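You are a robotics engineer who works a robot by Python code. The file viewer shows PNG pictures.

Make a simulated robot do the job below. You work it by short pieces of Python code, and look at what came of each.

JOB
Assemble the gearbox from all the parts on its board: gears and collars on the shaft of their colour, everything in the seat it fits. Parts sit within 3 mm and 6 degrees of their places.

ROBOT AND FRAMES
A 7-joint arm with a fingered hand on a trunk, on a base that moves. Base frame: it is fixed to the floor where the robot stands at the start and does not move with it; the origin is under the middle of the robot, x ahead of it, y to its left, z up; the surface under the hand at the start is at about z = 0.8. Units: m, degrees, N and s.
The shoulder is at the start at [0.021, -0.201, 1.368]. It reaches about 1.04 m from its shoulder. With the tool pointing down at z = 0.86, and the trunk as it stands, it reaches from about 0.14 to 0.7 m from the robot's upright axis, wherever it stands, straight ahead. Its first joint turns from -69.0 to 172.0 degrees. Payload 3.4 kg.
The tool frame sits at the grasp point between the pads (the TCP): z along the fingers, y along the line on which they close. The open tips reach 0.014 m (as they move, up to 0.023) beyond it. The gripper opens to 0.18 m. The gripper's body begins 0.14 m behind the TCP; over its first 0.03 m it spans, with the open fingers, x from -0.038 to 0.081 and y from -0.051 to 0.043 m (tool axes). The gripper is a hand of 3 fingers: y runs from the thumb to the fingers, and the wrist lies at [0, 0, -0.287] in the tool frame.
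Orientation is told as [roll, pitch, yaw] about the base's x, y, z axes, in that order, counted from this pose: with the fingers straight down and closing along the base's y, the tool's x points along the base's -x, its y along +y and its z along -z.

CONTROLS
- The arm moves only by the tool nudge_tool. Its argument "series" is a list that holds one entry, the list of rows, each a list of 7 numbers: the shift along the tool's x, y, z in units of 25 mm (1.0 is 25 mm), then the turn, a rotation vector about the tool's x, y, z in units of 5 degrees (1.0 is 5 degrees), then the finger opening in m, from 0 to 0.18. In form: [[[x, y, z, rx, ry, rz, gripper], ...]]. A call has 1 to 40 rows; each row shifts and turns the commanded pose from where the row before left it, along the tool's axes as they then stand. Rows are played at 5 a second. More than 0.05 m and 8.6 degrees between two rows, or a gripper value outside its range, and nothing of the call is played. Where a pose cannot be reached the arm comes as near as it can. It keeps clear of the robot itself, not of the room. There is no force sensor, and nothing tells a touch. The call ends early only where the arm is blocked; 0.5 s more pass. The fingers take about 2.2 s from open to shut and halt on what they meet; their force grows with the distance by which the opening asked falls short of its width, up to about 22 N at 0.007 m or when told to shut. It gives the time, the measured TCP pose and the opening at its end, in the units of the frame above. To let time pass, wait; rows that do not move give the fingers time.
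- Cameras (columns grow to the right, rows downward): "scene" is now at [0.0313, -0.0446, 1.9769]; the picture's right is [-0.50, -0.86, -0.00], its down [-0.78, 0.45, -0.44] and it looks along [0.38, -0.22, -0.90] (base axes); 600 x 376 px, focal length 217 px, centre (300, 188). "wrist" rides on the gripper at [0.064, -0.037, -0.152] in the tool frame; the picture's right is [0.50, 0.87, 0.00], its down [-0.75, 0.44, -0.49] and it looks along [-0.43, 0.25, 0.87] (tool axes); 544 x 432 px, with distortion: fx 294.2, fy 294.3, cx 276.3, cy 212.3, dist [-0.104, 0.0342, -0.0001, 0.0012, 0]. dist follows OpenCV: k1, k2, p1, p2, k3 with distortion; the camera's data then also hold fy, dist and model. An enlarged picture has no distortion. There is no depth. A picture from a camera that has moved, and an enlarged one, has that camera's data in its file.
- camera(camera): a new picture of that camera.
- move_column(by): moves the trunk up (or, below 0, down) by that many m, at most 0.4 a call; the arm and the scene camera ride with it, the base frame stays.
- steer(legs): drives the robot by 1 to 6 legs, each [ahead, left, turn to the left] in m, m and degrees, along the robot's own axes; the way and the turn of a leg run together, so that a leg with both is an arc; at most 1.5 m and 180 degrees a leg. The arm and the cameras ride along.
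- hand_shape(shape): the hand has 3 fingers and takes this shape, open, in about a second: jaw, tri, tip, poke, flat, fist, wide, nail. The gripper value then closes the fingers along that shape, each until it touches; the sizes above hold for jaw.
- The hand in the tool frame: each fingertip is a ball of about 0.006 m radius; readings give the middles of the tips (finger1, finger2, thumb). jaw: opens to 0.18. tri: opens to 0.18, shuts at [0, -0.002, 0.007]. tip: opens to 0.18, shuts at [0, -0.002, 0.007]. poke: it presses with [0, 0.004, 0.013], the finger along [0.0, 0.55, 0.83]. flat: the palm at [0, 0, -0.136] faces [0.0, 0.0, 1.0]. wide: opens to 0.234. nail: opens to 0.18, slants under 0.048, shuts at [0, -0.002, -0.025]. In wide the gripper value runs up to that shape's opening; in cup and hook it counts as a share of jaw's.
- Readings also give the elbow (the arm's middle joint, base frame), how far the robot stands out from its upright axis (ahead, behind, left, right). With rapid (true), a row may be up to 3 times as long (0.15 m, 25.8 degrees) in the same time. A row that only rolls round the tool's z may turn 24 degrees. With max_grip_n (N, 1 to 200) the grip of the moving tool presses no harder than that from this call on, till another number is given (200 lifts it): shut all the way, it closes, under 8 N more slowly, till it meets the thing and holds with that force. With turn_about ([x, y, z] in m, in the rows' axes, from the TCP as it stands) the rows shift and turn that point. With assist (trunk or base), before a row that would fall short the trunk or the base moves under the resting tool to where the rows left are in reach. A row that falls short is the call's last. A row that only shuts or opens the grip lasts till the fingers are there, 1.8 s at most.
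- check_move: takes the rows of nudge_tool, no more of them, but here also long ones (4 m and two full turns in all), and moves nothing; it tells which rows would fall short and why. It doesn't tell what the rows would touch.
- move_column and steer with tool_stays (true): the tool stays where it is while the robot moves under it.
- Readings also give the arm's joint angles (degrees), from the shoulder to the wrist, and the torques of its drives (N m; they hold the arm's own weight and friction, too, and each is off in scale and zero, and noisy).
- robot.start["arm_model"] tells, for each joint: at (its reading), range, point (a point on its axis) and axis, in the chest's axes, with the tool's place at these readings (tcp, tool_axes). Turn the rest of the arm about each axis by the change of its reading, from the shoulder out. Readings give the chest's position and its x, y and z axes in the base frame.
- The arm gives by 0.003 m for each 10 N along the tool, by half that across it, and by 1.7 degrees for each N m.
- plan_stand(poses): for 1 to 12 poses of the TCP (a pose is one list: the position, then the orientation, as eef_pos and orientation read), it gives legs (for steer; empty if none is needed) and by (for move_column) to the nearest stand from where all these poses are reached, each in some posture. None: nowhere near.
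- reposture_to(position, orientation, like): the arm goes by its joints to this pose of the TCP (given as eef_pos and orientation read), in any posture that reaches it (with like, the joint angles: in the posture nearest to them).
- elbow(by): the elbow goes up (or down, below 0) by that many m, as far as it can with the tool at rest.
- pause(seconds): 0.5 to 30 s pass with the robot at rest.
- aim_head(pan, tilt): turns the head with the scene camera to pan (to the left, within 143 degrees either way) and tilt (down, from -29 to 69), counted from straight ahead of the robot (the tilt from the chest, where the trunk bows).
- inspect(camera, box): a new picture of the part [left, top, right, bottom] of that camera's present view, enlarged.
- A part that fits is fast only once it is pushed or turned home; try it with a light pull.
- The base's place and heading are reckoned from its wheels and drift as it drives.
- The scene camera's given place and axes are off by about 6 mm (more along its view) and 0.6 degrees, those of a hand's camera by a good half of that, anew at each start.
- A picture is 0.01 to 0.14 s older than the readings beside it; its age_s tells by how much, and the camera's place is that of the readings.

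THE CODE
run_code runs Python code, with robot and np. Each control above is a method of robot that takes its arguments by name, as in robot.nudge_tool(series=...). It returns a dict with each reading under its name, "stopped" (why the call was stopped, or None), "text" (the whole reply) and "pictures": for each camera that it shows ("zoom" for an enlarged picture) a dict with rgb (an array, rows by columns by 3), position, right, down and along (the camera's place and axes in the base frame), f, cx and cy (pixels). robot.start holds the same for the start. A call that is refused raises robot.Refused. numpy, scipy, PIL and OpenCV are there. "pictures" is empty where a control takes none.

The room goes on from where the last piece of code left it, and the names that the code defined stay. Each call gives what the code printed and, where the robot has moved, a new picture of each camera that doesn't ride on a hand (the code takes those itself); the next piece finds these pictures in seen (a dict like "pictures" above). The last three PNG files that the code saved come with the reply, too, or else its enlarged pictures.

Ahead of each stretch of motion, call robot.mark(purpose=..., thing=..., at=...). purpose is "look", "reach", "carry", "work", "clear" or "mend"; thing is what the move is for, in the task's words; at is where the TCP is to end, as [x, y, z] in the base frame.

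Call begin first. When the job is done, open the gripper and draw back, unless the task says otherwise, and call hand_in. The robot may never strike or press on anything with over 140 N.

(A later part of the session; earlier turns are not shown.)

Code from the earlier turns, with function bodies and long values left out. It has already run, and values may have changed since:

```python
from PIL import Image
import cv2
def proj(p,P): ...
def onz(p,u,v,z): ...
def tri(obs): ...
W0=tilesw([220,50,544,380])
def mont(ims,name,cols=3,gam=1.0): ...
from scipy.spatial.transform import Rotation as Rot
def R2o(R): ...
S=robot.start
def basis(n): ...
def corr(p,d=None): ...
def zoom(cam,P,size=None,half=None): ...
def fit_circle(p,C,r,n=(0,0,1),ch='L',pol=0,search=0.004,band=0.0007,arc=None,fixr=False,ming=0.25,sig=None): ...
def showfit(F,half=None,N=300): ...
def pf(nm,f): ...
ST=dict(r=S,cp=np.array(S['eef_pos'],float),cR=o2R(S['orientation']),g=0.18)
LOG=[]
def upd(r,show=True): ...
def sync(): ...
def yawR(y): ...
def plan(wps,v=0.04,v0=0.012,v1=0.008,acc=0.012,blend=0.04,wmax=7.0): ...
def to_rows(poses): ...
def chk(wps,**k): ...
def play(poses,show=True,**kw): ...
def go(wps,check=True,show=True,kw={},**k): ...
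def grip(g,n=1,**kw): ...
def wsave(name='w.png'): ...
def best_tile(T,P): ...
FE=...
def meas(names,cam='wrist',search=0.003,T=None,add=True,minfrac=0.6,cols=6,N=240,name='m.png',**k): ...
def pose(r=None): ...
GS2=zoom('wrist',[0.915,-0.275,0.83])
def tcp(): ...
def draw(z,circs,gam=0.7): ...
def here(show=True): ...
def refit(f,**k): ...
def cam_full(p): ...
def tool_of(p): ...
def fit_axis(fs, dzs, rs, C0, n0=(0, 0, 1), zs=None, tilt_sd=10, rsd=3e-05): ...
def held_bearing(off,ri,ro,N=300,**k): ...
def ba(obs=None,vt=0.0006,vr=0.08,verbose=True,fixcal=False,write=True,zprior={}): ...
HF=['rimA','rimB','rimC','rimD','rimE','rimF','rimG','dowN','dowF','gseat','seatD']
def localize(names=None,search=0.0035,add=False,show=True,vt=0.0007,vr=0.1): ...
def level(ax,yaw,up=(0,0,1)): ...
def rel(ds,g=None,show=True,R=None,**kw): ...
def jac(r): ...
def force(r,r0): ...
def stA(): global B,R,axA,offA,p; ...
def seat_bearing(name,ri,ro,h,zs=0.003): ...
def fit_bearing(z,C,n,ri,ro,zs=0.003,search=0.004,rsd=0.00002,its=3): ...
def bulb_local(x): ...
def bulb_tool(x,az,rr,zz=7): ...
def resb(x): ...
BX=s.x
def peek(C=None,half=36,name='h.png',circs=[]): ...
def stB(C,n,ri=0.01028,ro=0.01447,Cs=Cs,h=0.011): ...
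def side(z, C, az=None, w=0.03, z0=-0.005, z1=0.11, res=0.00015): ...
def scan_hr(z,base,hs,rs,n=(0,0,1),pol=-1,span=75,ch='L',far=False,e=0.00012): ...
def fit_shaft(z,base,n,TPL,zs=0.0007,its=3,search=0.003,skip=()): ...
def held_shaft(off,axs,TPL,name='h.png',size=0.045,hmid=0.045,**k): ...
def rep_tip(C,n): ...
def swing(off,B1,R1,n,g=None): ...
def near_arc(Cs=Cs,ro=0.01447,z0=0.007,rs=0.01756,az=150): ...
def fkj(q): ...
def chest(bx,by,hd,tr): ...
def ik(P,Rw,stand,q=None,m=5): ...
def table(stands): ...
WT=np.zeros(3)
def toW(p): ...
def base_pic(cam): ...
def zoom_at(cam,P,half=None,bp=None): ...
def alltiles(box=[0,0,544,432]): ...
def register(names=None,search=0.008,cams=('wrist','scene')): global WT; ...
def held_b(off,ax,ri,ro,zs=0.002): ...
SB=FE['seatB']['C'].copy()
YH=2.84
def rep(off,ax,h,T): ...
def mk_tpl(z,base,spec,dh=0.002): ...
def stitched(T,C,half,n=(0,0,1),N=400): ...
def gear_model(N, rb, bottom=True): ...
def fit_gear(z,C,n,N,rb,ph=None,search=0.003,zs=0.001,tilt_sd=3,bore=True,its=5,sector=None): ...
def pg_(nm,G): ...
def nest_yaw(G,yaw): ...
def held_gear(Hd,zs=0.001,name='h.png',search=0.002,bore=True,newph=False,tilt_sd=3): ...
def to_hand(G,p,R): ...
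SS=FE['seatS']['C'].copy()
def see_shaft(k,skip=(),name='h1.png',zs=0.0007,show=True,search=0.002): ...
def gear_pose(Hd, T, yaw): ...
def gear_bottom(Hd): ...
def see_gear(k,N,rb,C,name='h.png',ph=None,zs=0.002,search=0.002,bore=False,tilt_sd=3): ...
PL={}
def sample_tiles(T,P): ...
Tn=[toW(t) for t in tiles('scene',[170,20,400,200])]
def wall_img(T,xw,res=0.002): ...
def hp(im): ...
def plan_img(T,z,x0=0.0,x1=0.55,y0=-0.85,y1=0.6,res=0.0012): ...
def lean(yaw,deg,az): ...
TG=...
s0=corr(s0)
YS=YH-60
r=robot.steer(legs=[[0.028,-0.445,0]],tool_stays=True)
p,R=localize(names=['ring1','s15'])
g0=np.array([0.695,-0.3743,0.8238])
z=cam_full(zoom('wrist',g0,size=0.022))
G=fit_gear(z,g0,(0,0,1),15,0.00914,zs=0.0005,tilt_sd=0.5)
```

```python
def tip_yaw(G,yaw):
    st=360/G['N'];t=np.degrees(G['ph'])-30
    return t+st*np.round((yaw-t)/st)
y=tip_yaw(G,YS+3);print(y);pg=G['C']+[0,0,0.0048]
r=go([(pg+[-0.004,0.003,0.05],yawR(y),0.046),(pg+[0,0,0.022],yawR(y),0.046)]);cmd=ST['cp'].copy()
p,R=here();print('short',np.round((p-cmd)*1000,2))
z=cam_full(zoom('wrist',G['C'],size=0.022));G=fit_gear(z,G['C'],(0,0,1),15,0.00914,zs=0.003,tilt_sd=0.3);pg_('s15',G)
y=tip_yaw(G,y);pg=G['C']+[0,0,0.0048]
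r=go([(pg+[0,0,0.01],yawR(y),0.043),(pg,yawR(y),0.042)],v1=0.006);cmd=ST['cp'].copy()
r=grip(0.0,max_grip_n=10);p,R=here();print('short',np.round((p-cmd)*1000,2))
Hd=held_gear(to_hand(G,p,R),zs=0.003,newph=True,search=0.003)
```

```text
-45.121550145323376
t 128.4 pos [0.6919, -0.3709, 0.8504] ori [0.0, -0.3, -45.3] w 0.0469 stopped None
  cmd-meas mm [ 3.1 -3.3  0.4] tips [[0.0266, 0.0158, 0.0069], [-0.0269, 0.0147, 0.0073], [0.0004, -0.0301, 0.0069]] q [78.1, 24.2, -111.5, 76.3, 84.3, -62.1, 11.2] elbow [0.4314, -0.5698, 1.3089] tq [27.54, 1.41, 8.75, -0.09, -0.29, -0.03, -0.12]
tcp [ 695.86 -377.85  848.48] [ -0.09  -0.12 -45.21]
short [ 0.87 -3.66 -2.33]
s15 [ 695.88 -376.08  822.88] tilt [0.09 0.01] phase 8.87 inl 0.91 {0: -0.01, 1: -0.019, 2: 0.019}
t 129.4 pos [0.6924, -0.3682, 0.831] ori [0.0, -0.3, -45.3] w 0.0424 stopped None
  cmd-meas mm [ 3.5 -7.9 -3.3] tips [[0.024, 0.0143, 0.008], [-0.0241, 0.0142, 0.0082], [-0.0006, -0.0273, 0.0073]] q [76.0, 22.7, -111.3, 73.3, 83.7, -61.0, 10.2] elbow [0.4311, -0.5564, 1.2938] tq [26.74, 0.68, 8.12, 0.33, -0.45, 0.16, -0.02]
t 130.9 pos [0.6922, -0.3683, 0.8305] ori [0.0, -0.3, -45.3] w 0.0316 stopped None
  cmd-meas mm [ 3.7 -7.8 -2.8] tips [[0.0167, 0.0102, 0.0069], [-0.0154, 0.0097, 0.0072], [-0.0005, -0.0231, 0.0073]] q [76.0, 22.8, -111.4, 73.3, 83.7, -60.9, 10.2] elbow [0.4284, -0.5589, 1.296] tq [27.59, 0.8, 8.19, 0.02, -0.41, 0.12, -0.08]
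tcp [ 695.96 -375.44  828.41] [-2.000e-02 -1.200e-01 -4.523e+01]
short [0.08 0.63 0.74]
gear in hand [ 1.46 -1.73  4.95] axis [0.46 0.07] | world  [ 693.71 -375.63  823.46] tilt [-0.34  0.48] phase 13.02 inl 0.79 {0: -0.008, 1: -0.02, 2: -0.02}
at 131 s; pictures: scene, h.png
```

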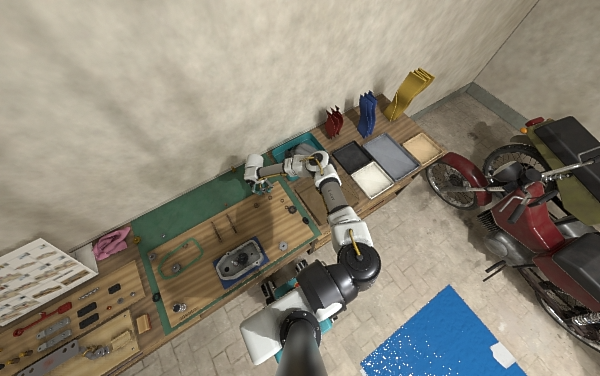

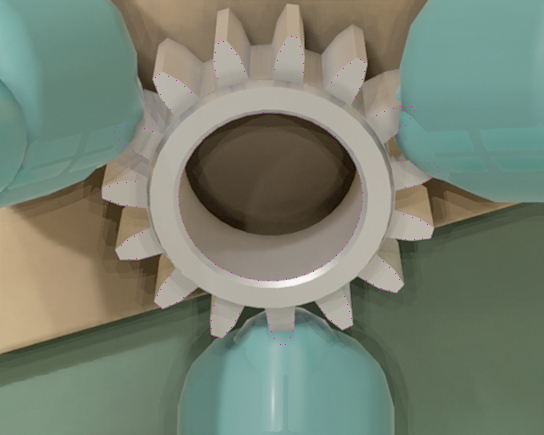

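```python
AZ=92.84
def mesh_phase(Gn,azn,N):
    # phase for a gear of N teeth that lies in direction azn from the neighbour Gn
    stn=360/Gn['N'];d=(np.degrees(Gn['ph'])-azn+stn/2)%stn-stn/2   # neighbour's tooth off the line
    return (azn+180-d*Gn['N']/N+180/N)%(360/N)
def yaw_for(Hd,phase,yaw):
    st=360/Hd['N']
    for k in range(3):
        F=level(Hd['F'][:,2],yaw)@Hd['F'];yaw+=(phase-np.degrees(np.arctan2(F[1,0],F[0,0]))+st/2)%st-st/2
    return yaw
ph=mesh_phase(PL['b27'],AZ,15);y=yaw_for(Hd,ph,YS);print(ph,y)
robot.mark(purpose='carry',thing='silver gear, 15 teeth',at=[0.3825,-0.0713,0.868])
pg,Rg=gear_pose(Hd,[SS[0],SS[1],0.919],y)
r=go([(p+[-0.003,0.003,0.06],R),([0.55,-0.2,0.94],None),([pg[0]+0.02,pg[1]-0.012,0.941],Rg),(pg,Rg)],v0=0.006)
cmd=ST['cp'].copy();p,R=localize(search=0.005);print('short',np.round((p-cmd)*1000,2));wsave()
Hd=held_gear(Hd)
```

```text
20.444990577904264 -61.80784275608651
t 135.5 pos [0.3808, -0.0656, 0.9383] ori [-0.1, 0.7, -61.7] w 0.0302 stopped None
  cmd-meas mm [ 4.  -6.2 -2.4] tips [[0.0169, 0.0088, 0.0059], [-0.0158, 0.0091, 0.0072], [-0.0002, -0.0196, 0.0056]] q [79.2, 1.5, -109.1, 115.0, 71.6, -77.0, 89.1] elbow [0.4532, -0.4178, 1.3108] tq [20.31, -1.4, 9.62, 2.63, -0.49, 0.08, -0.07]
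loc {'rimA': 0.1, 'rimC': 0.1, 'rimD': 0.2, 'rimE': 0.2, 'rimF': 0.1, 'dowN': 0.1, 'dowF': 0.1, 'seatD': 0.2} dv [ 1.6 -1.  -0. ] [-0.03  0.03  0.09] 
 tcp [384.4  -71.21 937.22] [ -0.08   0.71 -61.58]
short [-0.38  0.63  1.28]
gear in hand [ 0.78 -3.92  4.72] axis [ 1.23 -1.49] | world  [380.55 -72.35 932.51] tilt [-1.48 -0.21] phase 18.18 inl 0.36 {0: 0.006, 1: 0.033, 2: -0.013}
at 136 s; pictures: scene, w.png, h.png
```

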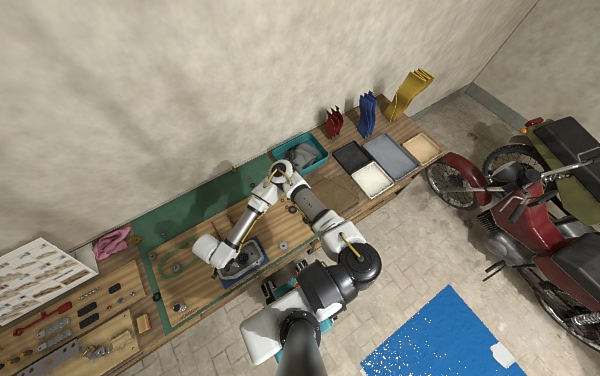

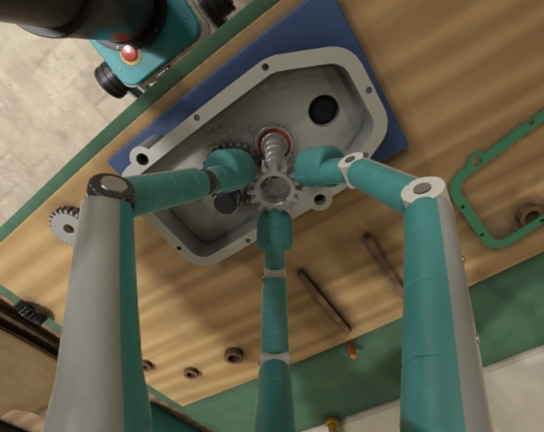

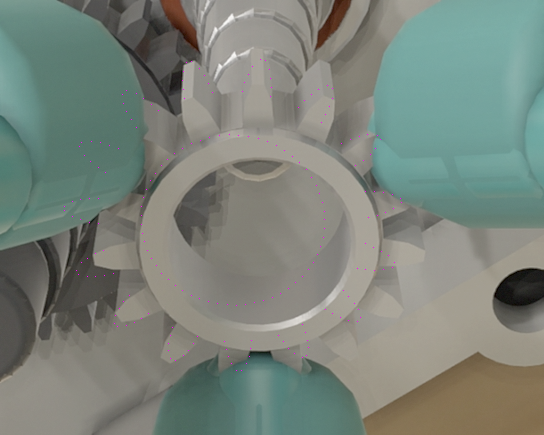

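```python
Hd['off']=np.array([0,-0.001,0.0047]);Hd['F']=R.T@np.eye(3)
Hd=held_gear(Hd,newph=True,search=0.003,zs=0.002);Hd=held_gear(Hd,zs=0.002)
Bs,ns=see_shaft('S',skip=(0,5))
print(yaw_for(Hd,ph,YS),yaw_for(Hd,ph,YS+10),yaw_for(Hd,ph,YS-10))
```

```text
gear in hand [-0.08 -0.37  4.93] axis [-0.27  1.33] | world  [384.08 -71.4  932.29] tilt [ 1.71 -0.19] phase 4.71 inl 0.69 {0: -0.0, 1: -0.019, 2: 0.017}
gear in hand [-0.14 -0.36  5.03] axis [-0.1   1.24] | world  [384.11 -71.45 932.19] tilt [ 1.55 -0.08] phase 4.67 inl 0.67 {0: 0.004, 1: -0.018, 2: 0.022}
shaft S base off [ 0.3   0.26 -0.1 ] tilt [ 0.23 -0.02] 0.043 4
-45.79627532155009 -45.79627532155009 -69.7962753215501
at 136 s; pictures: h.png, h1.png
```

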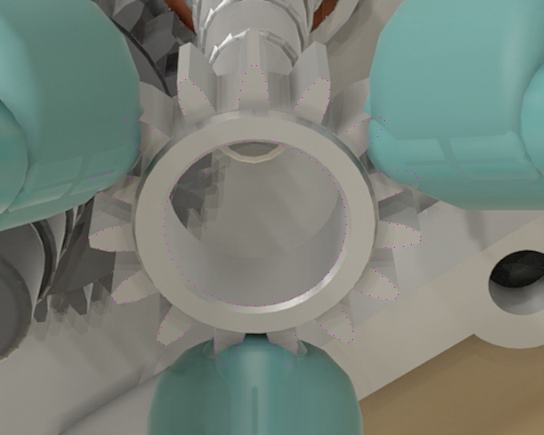

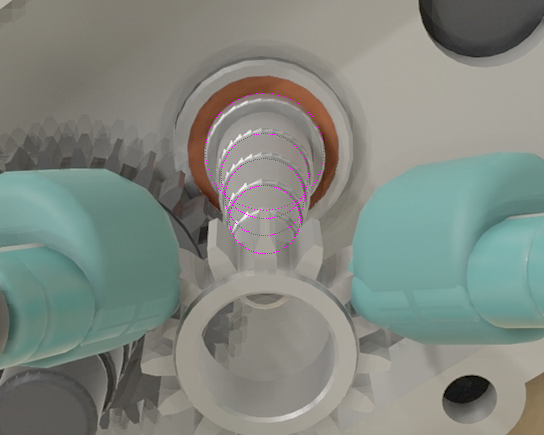

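```python
ax_=Bs+ns*(0.856-Bs[2]);print(np.round((ax_-SS)*1000,2));TS2=SS[:2]+(ax_-SS)[:2]*0.7
y=yaw_for(Hd,ph,-46)-0.8
pg,Rg=gear_pose(Hd,[TS2[0],TS2[1],0.871],y)
r=go([(pg+[0,0,0.039],Rg),(pg,Rg)],v1=0.005,v=0.012,v0=0.006,blend=0.005)
cmd=ST['cp'].copy();p,R=localize();print('short',np.round((p-cmd)*1000,2));REF=LOG[-1]
Hd=held_gear(Hd,bore=False);print('bottom',np.round((gear_bottom(Hd)-[TS2[0],TS2[1],SB[2]])*1000,2))
G=see_gear('b27',27,0.0132,PL['b27']['C'],name='h1.png',ph=PL['b27']['ph'],zs=0.0003,search=0.0005,tilt_sd=0.3)
```

```text
[ 0.41  0.25 18.36]
t 137.3 pos [0.3804, -0.0651, 0.8878] ori [1.7, -0.4, -46.6] w 0.0305 stopped None
  cmd-meas mm [ 2.5 -5.8  0.2] tips [[0.0169, 0.0088, 0.0059], [-0.0158, 0.0091, 0.0072], [-0.0002, -0.0196, 0.0056]] q [77.0, -0.3, -115.5, 111.9, 65.6, -72.4, 76.0] elbow [0.4473, -0.4098, 1.2925] tq [19.82, -1.11, 9.16, 3.18, -0.51, 0.13, -0.02]
loc {'rimC': 0.1, 'rimD': 0.3, 'rimE': 0.5, 'rimF': 0.1, 'rimG': 0.2, 'dowN': 0.1, 'dowF': 0.1} dv [-0.3 -0.3  0.4] [-0.06 -0.01  0.01] 
 tcp [383.22 -69.55 887.34] [  1.54  -0.24 -46.58]
short [ 0.3   1.33 -0.69]
gear in hand [-0.21 -0.12  5.04] axis [-0.3   1.37] | world  [383.39 -69.71 882.3 ] tilt [-0.08 -0.16] phase 19.69 inl 0.64 {0: -0.007, 1: -0.02}
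bottom [ 0.57  1.48 32.66]
b27 [ 384.76 -113.01  856.12] tilt [ 0.04 -0.01] phase 13.07 inl 0.39 {0: 0.005, 1: -0.02}
   top - (axis, floor) [ 0.05 -0.11 18.48]
at 137 s; pictures: scene, h.png, h1.png
```

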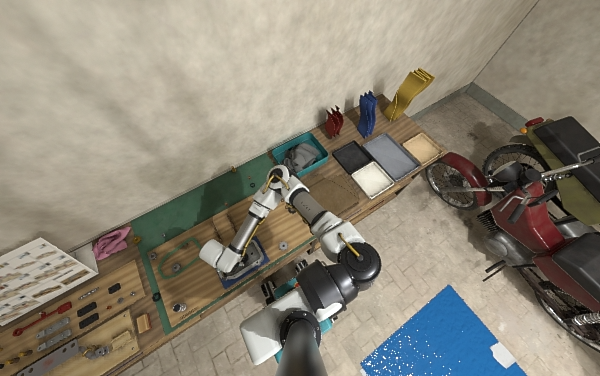

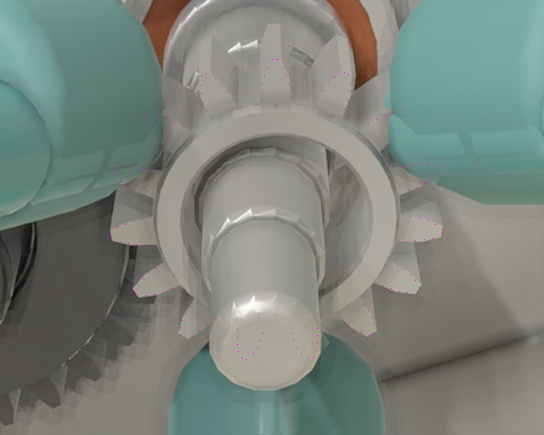

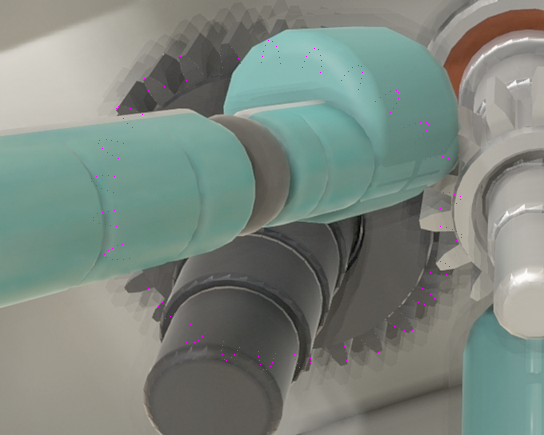

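```python
def rep_gear(T2):
    d=(gear_bottom(Hd)-[T2[0],T2[1],SB[2]])*1000;print('bottom',np.round(d,2));return d
d=rep_gear(TS2)
r=rel([[-d[0],-d[1],-1.5]]+[[-d[0],-d[1],-k] for k in(4,7,9.5,d[2]-21.5)]);cmd=ST['cp'].copy()
p,R=localize();print(force(LOG[-1],REF),'short',np.round((p-cmd)*1000,2))
Hd=held_gear(Hd,bore=False);d=rep_gear(TS2)
```

```text
bottom [ 0.57  1.48 32.66]
t 138.6 pos [0.3799, -0.0668, 0.8785] ori [1.7, -0.4, -46.6] w 0.0303 stopped None
  cmd-meas mm [ 2.8 -4.2 -2.3] tips [[0.0162, 0.0101, 0.0068], [-0.0172, 0.0106, 0.0068], [-0.0005, -0.0185, 0.0065]] q [76.1, -0.2, -116.4, 111.4, 64.5, -71.8, 76.0] elbow [0.4489, -0.4099, 1.2855] tq [19.69, -2.42, 9.04, 2.49, -0.53, 0.17, -0.09]
loc {'rimC': 0.2, 'rimD': 0.3, 'rimE': 1.0, 'rimF': 0.2, 'rimG': 0.3, 'dowN': 0.2, 'dowF': 0.2} dv [ 1.2 -0.4  0.2] [-0.02 -0.05  0.08] 
 tcp [382.14 -71.84 877.46] [  1.57  -0.23 -46.57]
[-0.2 -0.4  0.9] short [-0.51 -0.82  1.28]
gear in hand [-0.4   0.5   4.98] axis [-0.26  1.76] | world  [382.9  -71.71 872.5 ] tilt [0.17 0.11] phase 19.04 inl 0.65 {0: -0.003, 1: -0.018}
bottom [ 2.000e-02 -5.700e-01  2.287e+01]
at 139 s; pictures: scene, h.png
```

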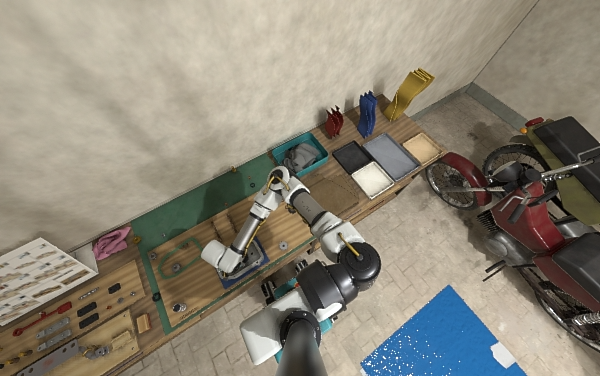

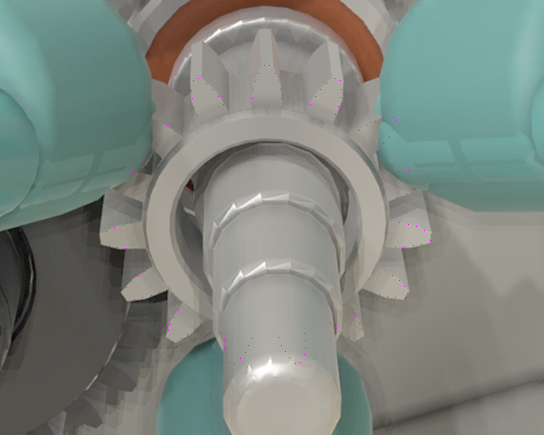

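```python
robot.mark(purpose='work',thing='silver gear, 15 teeth',at=[0.3825,-0.0713,0.869])
Rn=Rot.from_euler('z',1.0,degrees=True).as_matrix()@R
r=rel([[0,0.55,-k] for k in(1.5,3,4.5,6,7.5)],R=Rn);cmd=ST['cp'].copy();cR=ST['cR'].copy()
p,R=localize();print(force(LOG[-1],REF),'short',np.round((p-cmd)*1000,2))
Hd=held_gear(Hd,bore=False);d=rep_gear(TS2)
```

```text
t 140.3 pos [0.3799, -0.0653, 0.8706] ori [1.6, -0.2, -45.7] w 0.0294 stopped None
  cmd-meas mm [ 2.2 -6.  -0.6] tips [[0.0162, 0.0101, 0.0068], [-0.0159, 0.0095, 0.0068], [-0.0005, -0.0185, 0.0065]] q [76.0, -0.6, -117.3, 110.6, 64.3, -70.7, 75.1] elbow [0.4469, -0.4039, 1.2852] tq [20.6, -2.19, 8.94, 3.12, -0.5, 0.06, 0.0]
loc {'rimC': 0.2, 'rimD': 0.3, 'rimE': 1.1, 'rimF': 0.2, 'rimG': 0.3, 'dowN': 0.2, 'dowF': 0.1} dv [ 2.2 -0.7  1.1] [-0.07  0.02  0.02] 
 tcp [382.37 -70.96 869.91] [  1.53  -0.13 -45.7 ]
[ 0.1  0.3 -0.9] short [ 0.22  0.33 -0.05]
gear in hand [-0.33  0.47  5.13] axis [-0.63  1.55] | world  [383.04 -70.78 864.79] tilt [ 0.37 -0.34] phase 20.35 inl 0.63 {0: -0.0, 1: -0.016}
bottom [ 0.13  0.45 15.16]
at 140 s; pictures: scene, h.png
```

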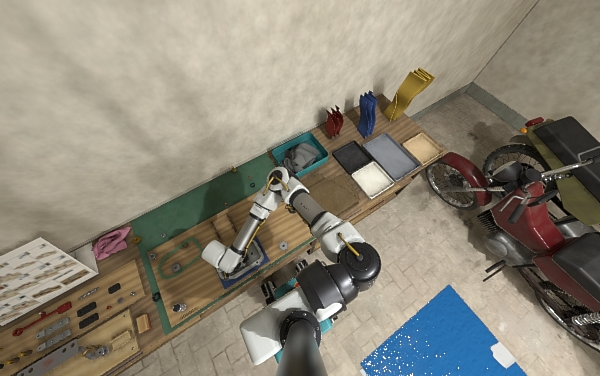

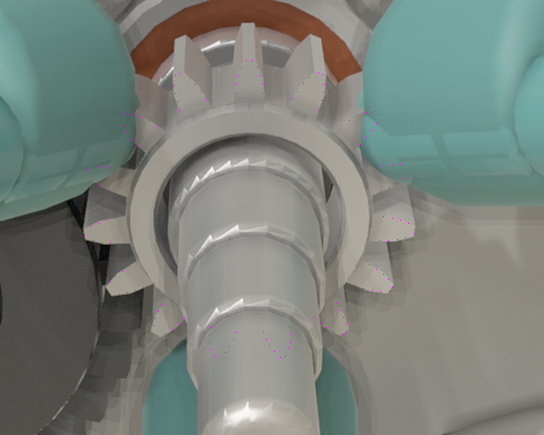

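```python
r=grip(0.042);p,R=localize()
PL['s15']=see_gear('s15',15,0.00914,SS+[0,0,0.0185],search=0.002)
```

```text
t 141.7 pos [0.3802, -0.0653, 0.871] ori [1.5, -0.2, -45.7] w 0.0405 stopped None
  cmd-meas mm [ 2.2 -5.7 -1.1] tips [[0.0231, 0.013, 0.0075], [-0.0229, 0.0139, 0.0068], [0.0008, -0.0255, 0.0071]] q [76.2, -0.6, -117.4, 110.6, 64.5, -70.6, 75.1] elbow [0.4459, -0.4033, 1.2875] tq [19.89, -2.01, 8.25, 2.73, -0.02, -0.06, -0.09]
loc {'rimC': 0.2, 'rimD': 0.3, 'rimE': 1.2, 'rimF': 0.2, 'rimG': 0.3, 'dowN': 0.2, 'dowF': 0.1} dv [ 2.2 -0.9  1. ] [-0.1  -0.    0.01] 
 tcp [382.57 -71.01 870.32] [  1.48  -0.15 -45.71]
s15 [382.44 -70.87 856.48] tilt [0.29 0.15] phase 16.86 inl 0.74 {0: -0.009, 1: -0.015}
   top - (axis, floor) [-0.11  0.46 18.85]
at 142 s; pictures: scene, h.png
```

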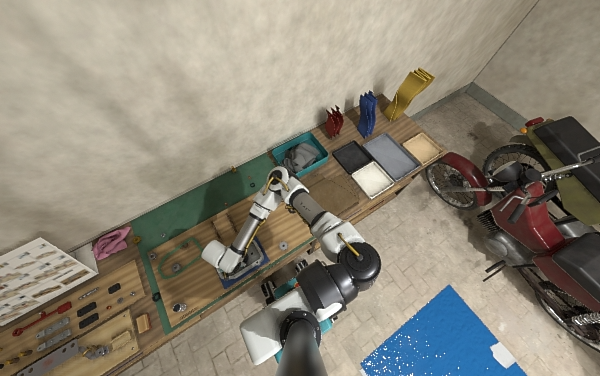

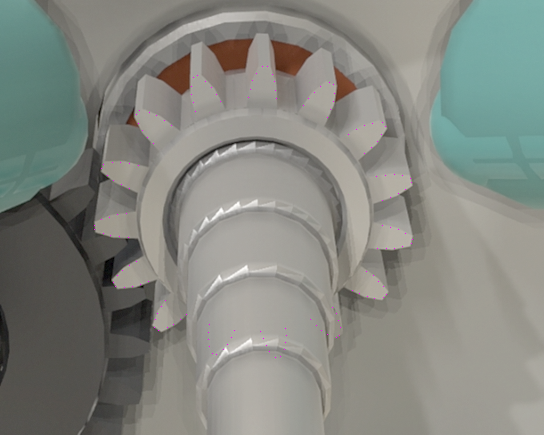

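```python
za=cam_full(best_tile(W0,[0.92,-0.27,0.835]));zb=cam_full(GS2);ims=[]
fa=fit_circle(za,[0.92,-0.27,0.845],0.0072,ch='RB',pol=-1,search=0.008,arc=[-60,110],band=0.0006);fb=fit_circle(zb,[0.92,-0.27,0.845],0.0072,ch='RB',pol=-1,search=0.008,arc=[-90,80],band=0.0006);pf('a',fa);pf('b',fb)
zc=cam_full(best_tile(Tn,[0.92,-0.27,0.835]));zd=cam_full(zoom('scene',[0.92,-0.27,0.835],half=14))
fd=fit_circle(zd,[0.92,-0.27,0.845],0.0072,ch='RB',pol=-1,search=0.008,arc=[-90,80],band=0.0006);pf('d',fd)
X,er=tri([(za,*proj(za,fa['C'])),(zb,*proj(zb,fb['C'])),(zd,*proj(zd,fd['C']))]);print(np.round(X*1000,2),er)
gb=np.array([X[0],X[1],0.7973])
mont([side(z_,gb,w=0.02,z0=-0.01,z1=0.07,res=0.0001) for z_ in(za,zb,zd)],'m.png',cols=3)
```

```text
a [ 923.08 -267.8   845.  ] r 6.86 rms 0.108 frac 1.0
b [ 922.22 -269.92  845.  ] r 7.21 rms 0.071 frac 1.0
d [ 921.78 -270.86  845.  ] r 7.31 rms 0.058 frac 1.0
[ 918.4  -270.28  848.94] [0.0003659588690139548, 0.0004177262869487915, 0.0007723051354583817]
at 142 s; pictures: m.png
```

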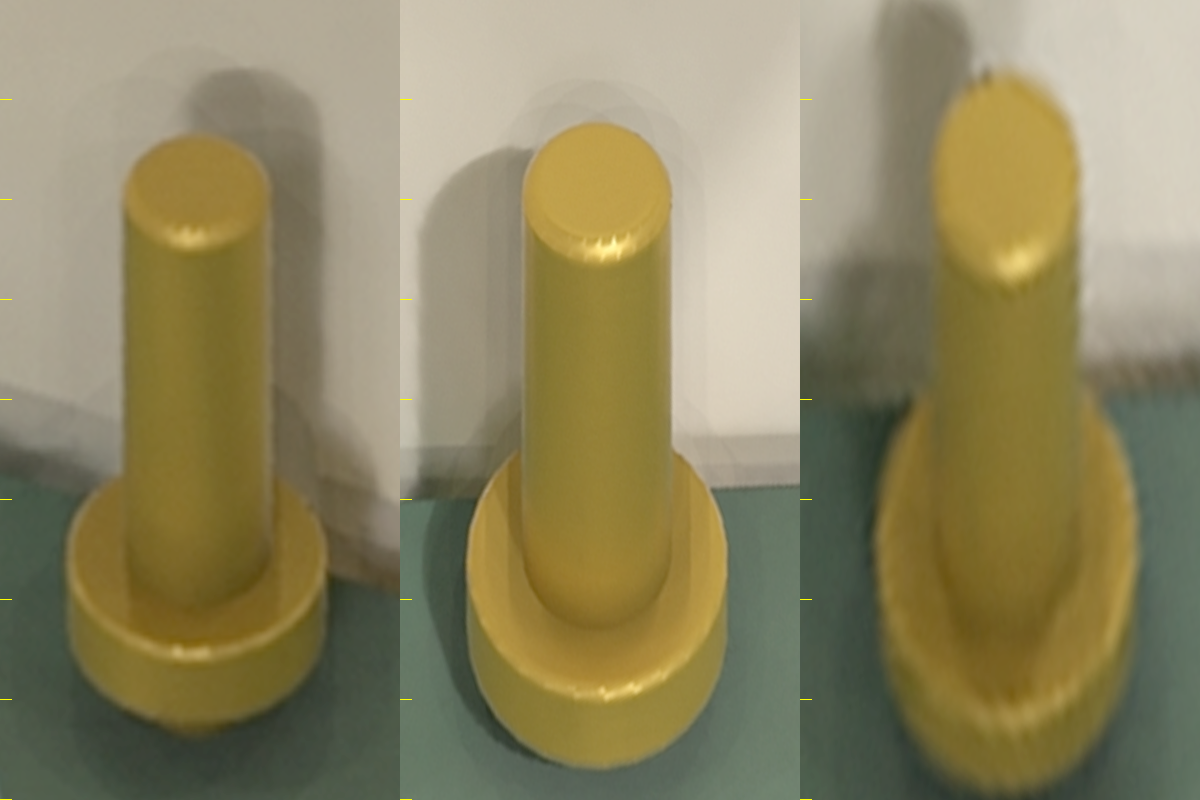

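```python
RGS=lean(32.8,20,182.8)
for w in(0.024,0.028):
    Q=np.concatenate([bulb_tool(BX,az,w*500+6) for az in(30,150,-90)])@RGS.T-RGS@np.array([0,0,0.007]);print(w,'pad reach toward the wall',round((Q@[0.9988,0.0495,0]).max()*1000,1),'lowest',round(Q[:,2].min()*1000,1))
robot.mark(purpose='reach',thing='gold shaft',at=[0.916,-0.2703,0.845])
r=go([([p[0],p[1],0.943],None),([0.55,-0.15,0.945],lean(-10,5,182.8),0.035),([0.76,-0.235,0.925],lean(32.8,14,182.8),0.028)],v0=0.008,blend=0.02)
r=robot.move_column(by=-0.24,tool_stays=True);upd(r);print(r['chest position'],r['stands out'],r['trunk travel left (down, up)'])
p,R=here();wsave();W6=alltiles()
pgs=gb+[-0.001,0,0.041]-RGS@np.array([0,0,0.007]);print(pgs,chk([(pgs+[-0.02,0,0.05],RGS),(pgs+[0,0,0.025],RGS),(pgs,RGS)]))
```

```text
0.024 pad reach toward the wall 24.5 lowest -22.4
0.028 pad reach toward the wall 25.4 lowest -23.1
t 145.6 pos [0.758, -0.2295, 0.9254] ori [-7.3, -12.0, 33.8] w 0.028 stopped None
  cmd-meas mm [ 2.  -5.5 -0.4] tips [[0.0181, 0.011, 0.0069], [-0.0183, 0.0096, 0.0075], [-0.0007, -0.0202, 0.0069]] q [87.7, 10.0, -119.0, 75.2, 80.3, -55.3, -50.5] elbow [0.459, -0.4783, 1.3616] tq [28.47, -0.26, 8.22, -1.48, -0.58, 0.16, -0.11]
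t 149.7 pos [0.757, -0.2305, 0.9258] ori [-7.4, -11.9, 33.8] w 0.028 stopped None
  cmd-meas mm [ 3.  -4.5 -0.8] tips [[0.0181, 0.011, 0.0069], [-0.0183, 0.0096, 0.0075], [-0.0007, -0.0202, 0.0069]] q [113.4, 18.0, -107.2, 91.7, 92.4, -73.3, -50.0] elbow [0.4718, -0.5273, 1.2549] tq [26.36, 0.81, 9.56, -2.36, -0.6, 0.13, -0.07]
[0.0927, -0.2407, 1.1562] [0.73, 0.281, 0.255, 0.369] [-0.26, 0.282]
tcp [ 761.49 -237.26  927.04] [ -7.39 -11.96  33.77]
[ 0.91500831 -0.27039942  0.84487785] every row is in reach
at 150 s; pictures: scene, w.png
```

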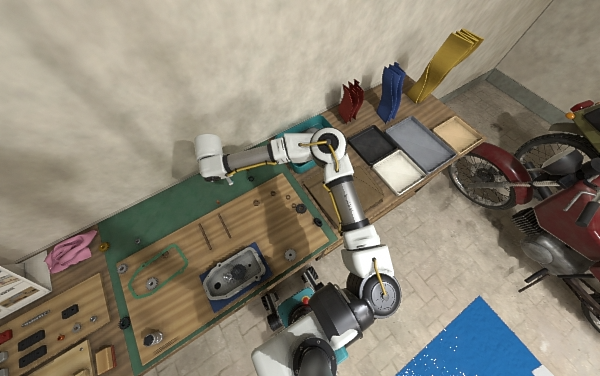

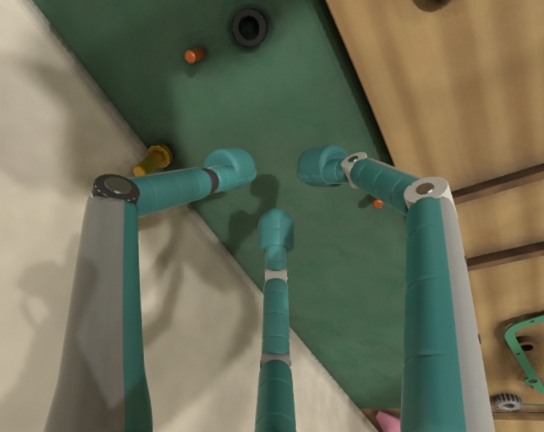

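```python
r=go([(pgs+[-0.03,0.004,0.055],RGS,0.028),(pgs+[-0.008,0,0.036],RGS,0.028)],v1=0.005)
cmd=ST['cp'].copy();p,R=here();print('short',np.round((p-cmd)*1000,2));wsave();REF=LOG[-1]
zg=cam_full(zoom('wrist',gb+[0,0,0.03],size=0.035))
def gold_fit(z,base,n=(0,0,1)):
    d=z['position']-base;a,b,n=basis(n);az=np.degrees(np.arctan2(d@b,d@a))
    f1=fit_circle(z,base+0.0502*n,0.0074,n=n,ch='RB',pol=-1,search=0.005,arc=[az+100,az+260],band=0.0005);pf('top',f1)
    f2=fit_circle(z,base+0.0083*n,0.0129,n=n,ch='RB',pol=-1,search=0.005,arc=[az-75,az+75],band=0.0005);pf('flange',f2);return f1,f2
f1,f2=gold_fit(zg,gb)
Image.fromarray(draw(zg,[(f1['C'],f1['r']),(f2['C'],f2['r'])])).save('h.png')
```

```text
t 151.9 pos [0.9035, -0.2637, 0.8779] ori [-10.2, -17.2, 34.1] w 0.028 stopped None
  cmd-meas mm [ 3.5 -6.7  3. ] tips [[0.0181, 0.011, 0.0069], [-0.0183, 0.0096, 0.0075], [-0.0007, -0.0202, 0.0069]] q [103.3, 8.9, -107.1, 59.2, 88.8, -66.3, -70.0] elbow [0.4945, -0.4682, 1.1901] tq [29.9, 0.4, 7.75, -2.02, -0.59, 0.15, -0.1]
tcp [ 906.81 -269.89  876.64] [-10.07 -17.07  34.2 ]
short [-0.2   0.51 -4.23]
top [ 919.44 -269.6   847.5 ] r 7.35 rms 0.044 frac 1.0
flange [ 922.45 -267.47  805.6 ] r 13.41 rms 0.043 frac 0.91
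at 152 s; pictures: scene, w.png, h.png
```

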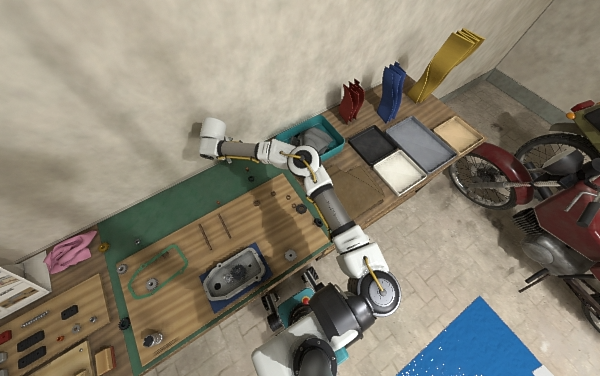

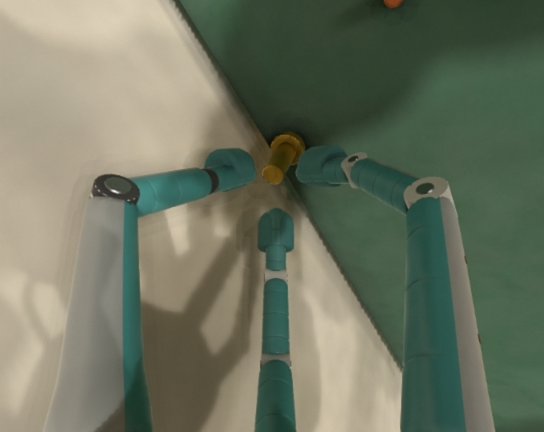

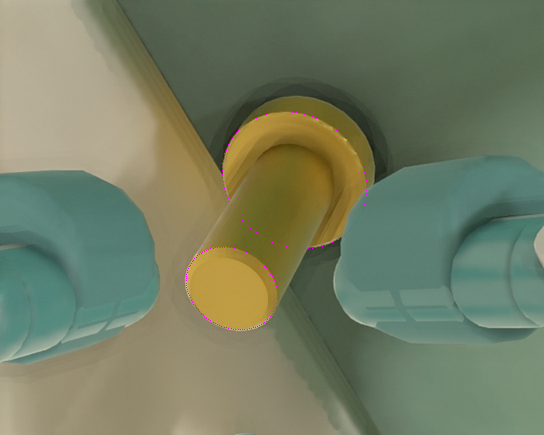

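```python
import inspect as _insp
names=[k for k,v in globals().items() if callable(v) and not k.startswith('_')]
print({k:(np.round(np.array(v['C'])*1000,1),round(v['r']*1000,2),v['ch'],v['pol']) for k,v in FE.items()});print(HF);print(TG)
p=wsave()
```

```text
{'bearA_i': (array([ 784.9, -203.4,  808.3]), np.float64(10.32), 'RB', 1), 's24': (array([ 343.9, -320.6,  823. ]), np.float64(6.14), 'L', 1), 's15': (array([ 695. , -374.3,  823.5]), np.float64(9.14), 'L', 1), 'rimA': (array([ 415. , -199.9,  861.6]), np.float64(2.5), 'L', 1), 'rimB': (array([ 367.1, -202.2,  861.6]), np.float64(2.54), 'L', 1), 'rimC': (array([ 442.9, -137.4,  861.6]), np.float64(2.54), 'L', 1), 'gseat': (array([ 387. , -159.2,  837.6]), np.float64(6.15), 'L', 1), 'ring1': (array([ 629. , -295.4,  822.3]), np.float64(9.07), 'L', 1), 'ring2': (array([ 630., -387.,  825.]), np.float64(6.51), 'L', 1), 'bcol': (array([ 758., -331.,  813.]), 8.0, 'L', 0), 'seatS': (array([382.6, -71.3, 837.6]), np.float64(17.56), 'L', 1), 'seatB': (array([ 384.6, -113.3,  837.6]), np.float64(20.03), 'L', 1), 'seatD': (array([380. , -20.5, 837.6]), np.float64(13.19), 'L', 1), 'dowF': (array([440. , -59.5, 861.6]), np.float64(5.34), 'L', 1), 'dowN': (array([ 329.3, -167. ,  861.6]), np.float64(5.32), 'L', 1), 'rimD': (array([ 327.3, -107. ,  861.6]), np.float64(2.56), 'L', 1), 'rimE': (array([325.1, -43.2, 861.6]), np.float64(2.56), 'L', 1), 'rimF': (array([378.3,  14.5, 861.6]), np.float64(2.57), 'L', 1), 'rimG': (array([423.4,  -8.3, 861.6]), np.float64(2.57), 'L', 1)}
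['rimA', 'rimB', 'rimC', 'rimD', 'rimE', 'rimF', 'rimG', 'dowN', 'dowF', 'gseat', 'seatD']
{'gs14': [([0.918, -0.27, 0.85], array([[-0.81298117, -0.52980725,  0.24159035],
       [-0.54329271,  0.83944787,  0.01266121],
       [-0.20951051, -0.12096095, -0.97029573]])), ([0.9, -0.27, 0.9], array([[-0.81298117, -0.52980725,  0.24159035],
       [-0.54329271,  0.83944787,  0.01266121],
       [-0.20951051, -0.12096095, -0.97029573]]))], 'gs20': [([0.918, -0.27, 0.85], array([[-0.78651442, -0.51452667,  0.34155142],
       [-0.54190565,  0.84024869,  0.01789995],
       [-0.29619813, -0.17101007, -0.93969262]]))], 's15': [([0.695, -0.374, 0.826], array([[-1.,  0.,  0.],
       [ 0.,  1.,  0.],
       [ 0.,  0., -1.]]))], 'dow1': [([0.718, -0.144, 0.82], array([[-1.,  0.,  0.],
       [ 0.,  1.,  0.],
       [ 0.,  0., -1.]]))], 'dow2': [([0.812, -0.335, 0.82], array([[-1.,  0.,  0.],
       [ 0.,  1.,  0.],
       [ 0.,  0., -1.]]))], 'bcol': [([0.765, -0.328, 0.812], array([[-1.,  0.,  0.],
       [ 0.,  1.,  0.],
       [ 0.,  0., -1.]]))], 'seatS': [([0.3825, -0.071, 0.86], array([[-1.,  0.,  0.],
       [ 0.,  1.,  0.],
       [ 0.,  0., -1.]])), ([0.3825, -0.071, 0.94], array([[-1.,  0.,  0.],
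       [ 0.,  1.,  0.],
       [ 0.,  0., -1.]]))], 'gseat': [([0.387, -0.159, 0.87], array([[-1.,  0.,  0.],
       [ 0.,  1.,  0.],
       [ 0.,  0., -1.]])), ([0.387, -0.159, 0.92], array([[-1.,  0.,  0.],
       [ 0.,  1.,  0.],
       [ 0.,  0., -1.]]))], 'gseatL': [([0.387, -0.159, 0.87], array([[ 0.54329271, -0.83944787, -0.01266121],
       [-0.81298117, -0.52980725,  0.24159035],
       [-0.20951051, -0.12096095, -0.97029573]])), ([0.387, -0.159, 0.92], array([[ 0.54329271, -0.83944787, -0.01266121],
       [-0.81298117, -0.52980725,  0.24159035],
       [-0.20951051, -0.12096095, -0.97029573]]))], 'gseatL2': [([0.387, -0.159, 0.87], array([[-0.54329271,  0.83944787,  0.01266121],
       [ 0.81298117,  0.52980725, -0.24159035],
       [-0.20951051, -0.12096095, -0.97029573]])), ([0.387, -0.159, 0.92], array([[-0.54329271,  0.83944787,  0.01266121],
       [ 0.81298117,  0.52980725, -0.24159035],
       [-0.20951051, -0.12096095, -0.97029573]]))], 'dowN': [([0.329, -0.167, 0.875], array([[-1.,  0.,  0.],
       [ 0.,  1.,  0.],
       [ 0.,  0., -1.]])), ([0.329, -0.167, 0.92], array([[-1.,  0.,  0.],
       [ 0.,  1.,  0.],
       [ 0.,  0., -1.]]))], 'dowF': [([0.44, -0.06, 0.875], array([[-1.,  0.,  0.],
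       [ 0.,  1.,  0.],
       [ 0.,  0., -1.]])), ([0.44, -0.06, 0.94], array([[-1.,  0.,  0.],
       [ 0.,  1.,  0.],
       [ 0.,  0., -1.]]))]}
at 152 s; pictures: w.png
```

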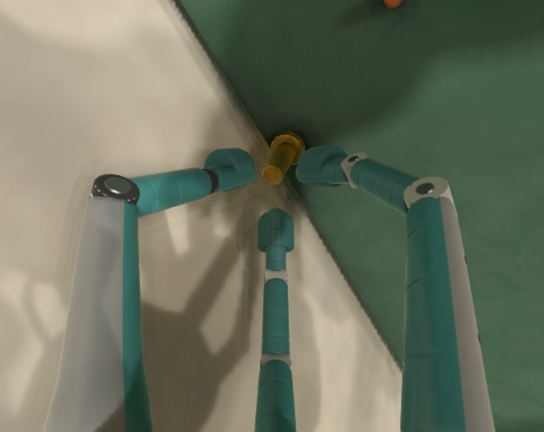

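```python
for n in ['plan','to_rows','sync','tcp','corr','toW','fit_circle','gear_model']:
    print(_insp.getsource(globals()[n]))
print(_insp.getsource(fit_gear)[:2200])
print(pgs,gb,R2o(RGS),ST['cp'],ST['g'],WT)
print(LOG[-1]['text'][:1200])
```

```text
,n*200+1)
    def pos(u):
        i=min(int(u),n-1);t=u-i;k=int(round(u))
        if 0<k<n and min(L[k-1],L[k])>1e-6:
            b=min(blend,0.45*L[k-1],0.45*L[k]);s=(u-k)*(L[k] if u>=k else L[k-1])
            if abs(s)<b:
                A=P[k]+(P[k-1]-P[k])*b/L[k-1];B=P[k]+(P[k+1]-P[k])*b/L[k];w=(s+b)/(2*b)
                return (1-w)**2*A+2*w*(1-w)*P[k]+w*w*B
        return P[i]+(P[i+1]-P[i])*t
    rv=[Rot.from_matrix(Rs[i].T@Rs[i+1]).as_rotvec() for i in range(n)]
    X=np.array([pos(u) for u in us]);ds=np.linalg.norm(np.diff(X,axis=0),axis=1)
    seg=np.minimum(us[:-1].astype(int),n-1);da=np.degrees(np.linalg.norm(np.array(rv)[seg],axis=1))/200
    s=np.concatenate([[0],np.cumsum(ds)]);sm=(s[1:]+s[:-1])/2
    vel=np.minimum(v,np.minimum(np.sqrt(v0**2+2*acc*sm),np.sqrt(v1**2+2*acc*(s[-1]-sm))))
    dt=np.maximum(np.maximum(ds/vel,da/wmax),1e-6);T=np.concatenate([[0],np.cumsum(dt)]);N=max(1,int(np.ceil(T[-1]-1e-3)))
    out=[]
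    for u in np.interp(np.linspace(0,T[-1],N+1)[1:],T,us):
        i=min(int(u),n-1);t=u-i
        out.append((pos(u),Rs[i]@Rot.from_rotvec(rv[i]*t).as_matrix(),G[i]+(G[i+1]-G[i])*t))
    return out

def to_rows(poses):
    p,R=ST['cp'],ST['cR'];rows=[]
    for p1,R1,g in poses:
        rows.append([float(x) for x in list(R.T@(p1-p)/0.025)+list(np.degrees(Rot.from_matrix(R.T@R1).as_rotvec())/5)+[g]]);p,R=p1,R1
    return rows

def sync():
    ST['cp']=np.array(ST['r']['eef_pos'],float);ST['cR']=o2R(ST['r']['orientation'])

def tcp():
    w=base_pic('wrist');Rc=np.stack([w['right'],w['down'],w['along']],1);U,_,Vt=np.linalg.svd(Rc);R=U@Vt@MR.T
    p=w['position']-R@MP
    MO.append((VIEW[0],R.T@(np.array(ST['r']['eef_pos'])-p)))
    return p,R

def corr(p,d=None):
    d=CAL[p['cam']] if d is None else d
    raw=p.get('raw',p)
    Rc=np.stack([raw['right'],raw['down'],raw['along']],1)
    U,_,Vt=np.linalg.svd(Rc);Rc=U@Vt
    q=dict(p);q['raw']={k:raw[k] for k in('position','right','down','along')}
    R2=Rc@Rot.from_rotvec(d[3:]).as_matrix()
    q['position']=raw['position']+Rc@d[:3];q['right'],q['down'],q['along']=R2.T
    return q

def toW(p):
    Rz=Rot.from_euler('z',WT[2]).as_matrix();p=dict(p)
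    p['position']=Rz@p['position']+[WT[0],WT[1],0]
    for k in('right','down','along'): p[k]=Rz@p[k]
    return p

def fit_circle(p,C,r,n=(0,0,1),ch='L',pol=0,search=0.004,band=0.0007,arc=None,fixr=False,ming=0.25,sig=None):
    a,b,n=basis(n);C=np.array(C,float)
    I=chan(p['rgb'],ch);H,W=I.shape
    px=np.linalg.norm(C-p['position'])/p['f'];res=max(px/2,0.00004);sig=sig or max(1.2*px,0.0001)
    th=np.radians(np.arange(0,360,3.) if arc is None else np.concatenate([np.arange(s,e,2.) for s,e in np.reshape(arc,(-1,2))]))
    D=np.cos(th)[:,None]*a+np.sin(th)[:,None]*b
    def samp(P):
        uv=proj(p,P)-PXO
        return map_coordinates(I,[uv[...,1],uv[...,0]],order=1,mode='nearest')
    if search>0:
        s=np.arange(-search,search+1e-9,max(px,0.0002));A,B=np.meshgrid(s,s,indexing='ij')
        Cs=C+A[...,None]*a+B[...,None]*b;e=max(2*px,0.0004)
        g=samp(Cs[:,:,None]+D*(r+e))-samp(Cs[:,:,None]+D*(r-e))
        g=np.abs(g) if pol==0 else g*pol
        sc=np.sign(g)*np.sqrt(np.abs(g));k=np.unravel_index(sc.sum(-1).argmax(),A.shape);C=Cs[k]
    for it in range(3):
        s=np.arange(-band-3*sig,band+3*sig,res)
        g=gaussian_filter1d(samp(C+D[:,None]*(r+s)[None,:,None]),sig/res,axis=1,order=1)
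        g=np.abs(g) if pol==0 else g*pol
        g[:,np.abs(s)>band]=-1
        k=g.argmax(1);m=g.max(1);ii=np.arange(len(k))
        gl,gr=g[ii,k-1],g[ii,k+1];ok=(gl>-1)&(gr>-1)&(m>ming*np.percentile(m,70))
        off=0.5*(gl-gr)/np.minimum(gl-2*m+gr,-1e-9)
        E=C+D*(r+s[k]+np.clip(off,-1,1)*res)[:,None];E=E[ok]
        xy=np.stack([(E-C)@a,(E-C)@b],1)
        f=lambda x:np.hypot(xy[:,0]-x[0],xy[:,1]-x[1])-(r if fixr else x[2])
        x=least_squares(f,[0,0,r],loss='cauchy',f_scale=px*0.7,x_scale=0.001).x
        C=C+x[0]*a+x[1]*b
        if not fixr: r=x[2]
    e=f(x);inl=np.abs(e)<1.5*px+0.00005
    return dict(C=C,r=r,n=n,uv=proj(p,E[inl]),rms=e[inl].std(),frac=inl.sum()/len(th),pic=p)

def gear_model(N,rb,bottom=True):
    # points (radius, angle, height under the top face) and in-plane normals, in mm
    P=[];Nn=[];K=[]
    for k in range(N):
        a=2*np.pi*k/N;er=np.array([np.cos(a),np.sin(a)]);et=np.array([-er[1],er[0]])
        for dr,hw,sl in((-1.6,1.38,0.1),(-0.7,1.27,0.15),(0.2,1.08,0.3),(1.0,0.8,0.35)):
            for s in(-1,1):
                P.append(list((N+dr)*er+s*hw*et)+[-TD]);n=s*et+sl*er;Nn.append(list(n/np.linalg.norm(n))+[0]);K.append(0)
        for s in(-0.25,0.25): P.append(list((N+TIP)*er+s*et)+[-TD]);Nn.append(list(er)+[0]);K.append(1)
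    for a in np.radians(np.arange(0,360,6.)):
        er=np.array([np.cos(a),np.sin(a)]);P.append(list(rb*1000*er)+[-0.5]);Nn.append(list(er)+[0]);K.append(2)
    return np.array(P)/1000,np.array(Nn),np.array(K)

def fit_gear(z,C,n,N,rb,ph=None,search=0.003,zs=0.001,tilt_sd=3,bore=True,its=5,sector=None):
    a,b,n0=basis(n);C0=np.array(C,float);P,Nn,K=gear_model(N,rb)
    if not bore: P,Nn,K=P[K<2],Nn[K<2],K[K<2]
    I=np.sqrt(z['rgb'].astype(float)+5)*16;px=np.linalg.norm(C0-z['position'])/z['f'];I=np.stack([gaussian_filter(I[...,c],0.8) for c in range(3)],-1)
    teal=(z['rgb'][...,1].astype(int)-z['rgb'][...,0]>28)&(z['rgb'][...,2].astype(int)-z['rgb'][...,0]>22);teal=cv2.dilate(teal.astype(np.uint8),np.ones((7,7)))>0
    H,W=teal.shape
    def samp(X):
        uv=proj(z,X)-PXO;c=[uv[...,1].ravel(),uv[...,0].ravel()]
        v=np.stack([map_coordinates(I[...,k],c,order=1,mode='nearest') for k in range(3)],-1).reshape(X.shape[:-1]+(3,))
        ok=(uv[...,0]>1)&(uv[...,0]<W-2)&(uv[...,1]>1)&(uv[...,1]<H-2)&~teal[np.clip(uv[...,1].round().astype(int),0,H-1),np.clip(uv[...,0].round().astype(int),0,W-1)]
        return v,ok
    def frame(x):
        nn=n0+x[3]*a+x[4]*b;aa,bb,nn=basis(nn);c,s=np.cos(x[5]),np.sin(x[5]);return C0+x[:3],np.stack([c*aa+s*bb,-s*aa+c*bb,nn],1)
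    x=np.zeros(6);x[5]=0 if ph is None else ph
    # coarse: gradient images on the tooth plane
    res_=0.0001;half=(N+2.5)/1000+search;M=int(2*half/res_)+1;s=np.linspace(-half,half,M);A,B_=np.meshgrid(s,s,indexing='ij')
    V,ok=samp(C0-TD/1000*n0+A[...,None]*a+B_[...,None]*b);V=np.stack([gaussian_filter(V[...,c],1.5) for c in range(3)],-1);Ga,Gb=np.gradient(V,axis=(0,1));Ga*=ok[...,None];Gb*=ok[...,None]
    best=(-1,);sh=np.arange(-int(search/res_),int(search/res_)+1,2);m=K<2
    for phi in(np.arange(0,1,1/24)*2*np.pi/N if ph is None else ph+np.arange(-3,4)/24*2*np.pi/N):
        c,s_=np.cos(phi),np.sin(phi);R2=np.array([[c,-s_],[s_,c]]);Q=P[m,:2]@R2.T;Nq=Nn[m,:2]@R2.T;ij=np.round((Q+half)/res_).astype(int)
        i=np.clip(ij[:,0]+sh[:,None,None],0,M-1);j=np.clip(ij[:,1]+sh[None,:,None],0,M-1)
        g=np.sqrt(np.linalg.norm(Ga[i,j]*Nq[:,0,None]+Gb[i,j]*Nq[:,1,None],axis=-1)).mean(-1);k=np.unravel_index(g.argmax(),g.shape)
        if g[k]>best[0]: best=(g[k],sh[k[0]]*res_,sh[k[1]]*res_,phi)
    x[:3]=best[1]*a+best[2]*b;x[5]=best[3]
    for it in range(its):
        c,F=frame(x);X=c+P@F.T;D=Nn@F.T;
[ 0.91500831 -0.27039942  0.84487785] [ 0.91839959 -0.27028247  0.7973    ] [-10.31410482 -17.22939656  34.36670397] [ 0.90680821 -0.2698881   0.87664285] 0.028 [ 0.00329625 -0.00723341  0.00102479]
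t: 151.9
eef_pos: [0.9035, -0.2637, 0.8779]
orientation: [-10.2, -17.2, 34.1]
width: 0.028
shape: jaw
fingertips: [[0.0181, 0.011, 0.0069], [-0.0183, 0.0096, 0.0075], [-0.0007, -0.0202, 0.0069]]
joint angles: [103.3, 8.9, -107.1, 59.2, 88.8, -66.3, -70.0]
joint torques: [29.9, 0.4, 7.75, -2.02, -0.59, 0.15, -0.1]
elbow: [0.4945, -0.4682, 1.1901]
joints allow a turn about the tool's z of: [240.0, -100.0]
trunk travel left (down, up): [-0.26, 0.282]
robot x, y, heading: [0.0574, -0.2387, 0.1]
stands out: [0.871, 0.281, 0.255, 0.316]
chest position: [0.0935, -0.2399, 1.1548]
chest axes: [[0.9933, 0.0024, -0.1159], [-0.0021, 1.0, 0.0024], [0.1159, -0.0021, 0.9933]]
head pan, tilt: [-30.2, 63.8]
at 152 s; pictures: none, as the robot has not moved
```

```python
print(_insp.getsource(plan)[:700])
z=cam_full(zoom('wrist',gb+[0,0,0.025],size=0.04))
im=draw(z,[(gb+[0,0,0.0502],0.0074),(gb+[0,0,0.0143],0.0129),(gb+[0,0,0.008],0.0129),(gb,0.006)],gam=0.6)
Image.fromarray(cv2.resize(im,None,fx=1.6,fy=1.6,interpolation=cv2.INTER_CUBIC)).save('h.png')
print(pgs+RGS@np.array([0,0,0.007]))
```

```text
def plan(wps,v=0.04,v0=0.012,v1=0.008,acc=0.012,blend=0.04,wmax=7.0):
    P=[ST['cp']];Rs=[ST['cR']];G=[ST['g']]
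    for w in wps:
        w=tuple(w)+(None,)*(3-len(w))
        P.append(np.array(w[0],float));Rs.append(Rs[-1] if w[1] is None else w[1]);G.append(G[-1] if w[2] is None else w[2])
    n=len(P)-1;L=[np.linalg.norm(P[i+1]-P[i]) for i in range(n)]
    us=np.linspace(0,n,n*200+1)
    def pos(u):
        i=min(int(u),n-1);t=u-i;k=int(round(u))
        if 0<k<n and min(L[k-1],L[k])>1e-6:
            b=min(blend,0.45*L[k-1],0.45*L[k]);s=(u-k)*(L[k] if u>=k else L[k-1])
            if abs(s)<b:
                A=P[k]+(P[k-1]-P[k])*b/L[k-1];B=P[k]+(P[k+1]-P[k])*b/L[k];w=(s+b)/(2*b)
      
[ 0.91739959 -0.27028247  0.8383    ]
at 152 s; pictures: h.png
```

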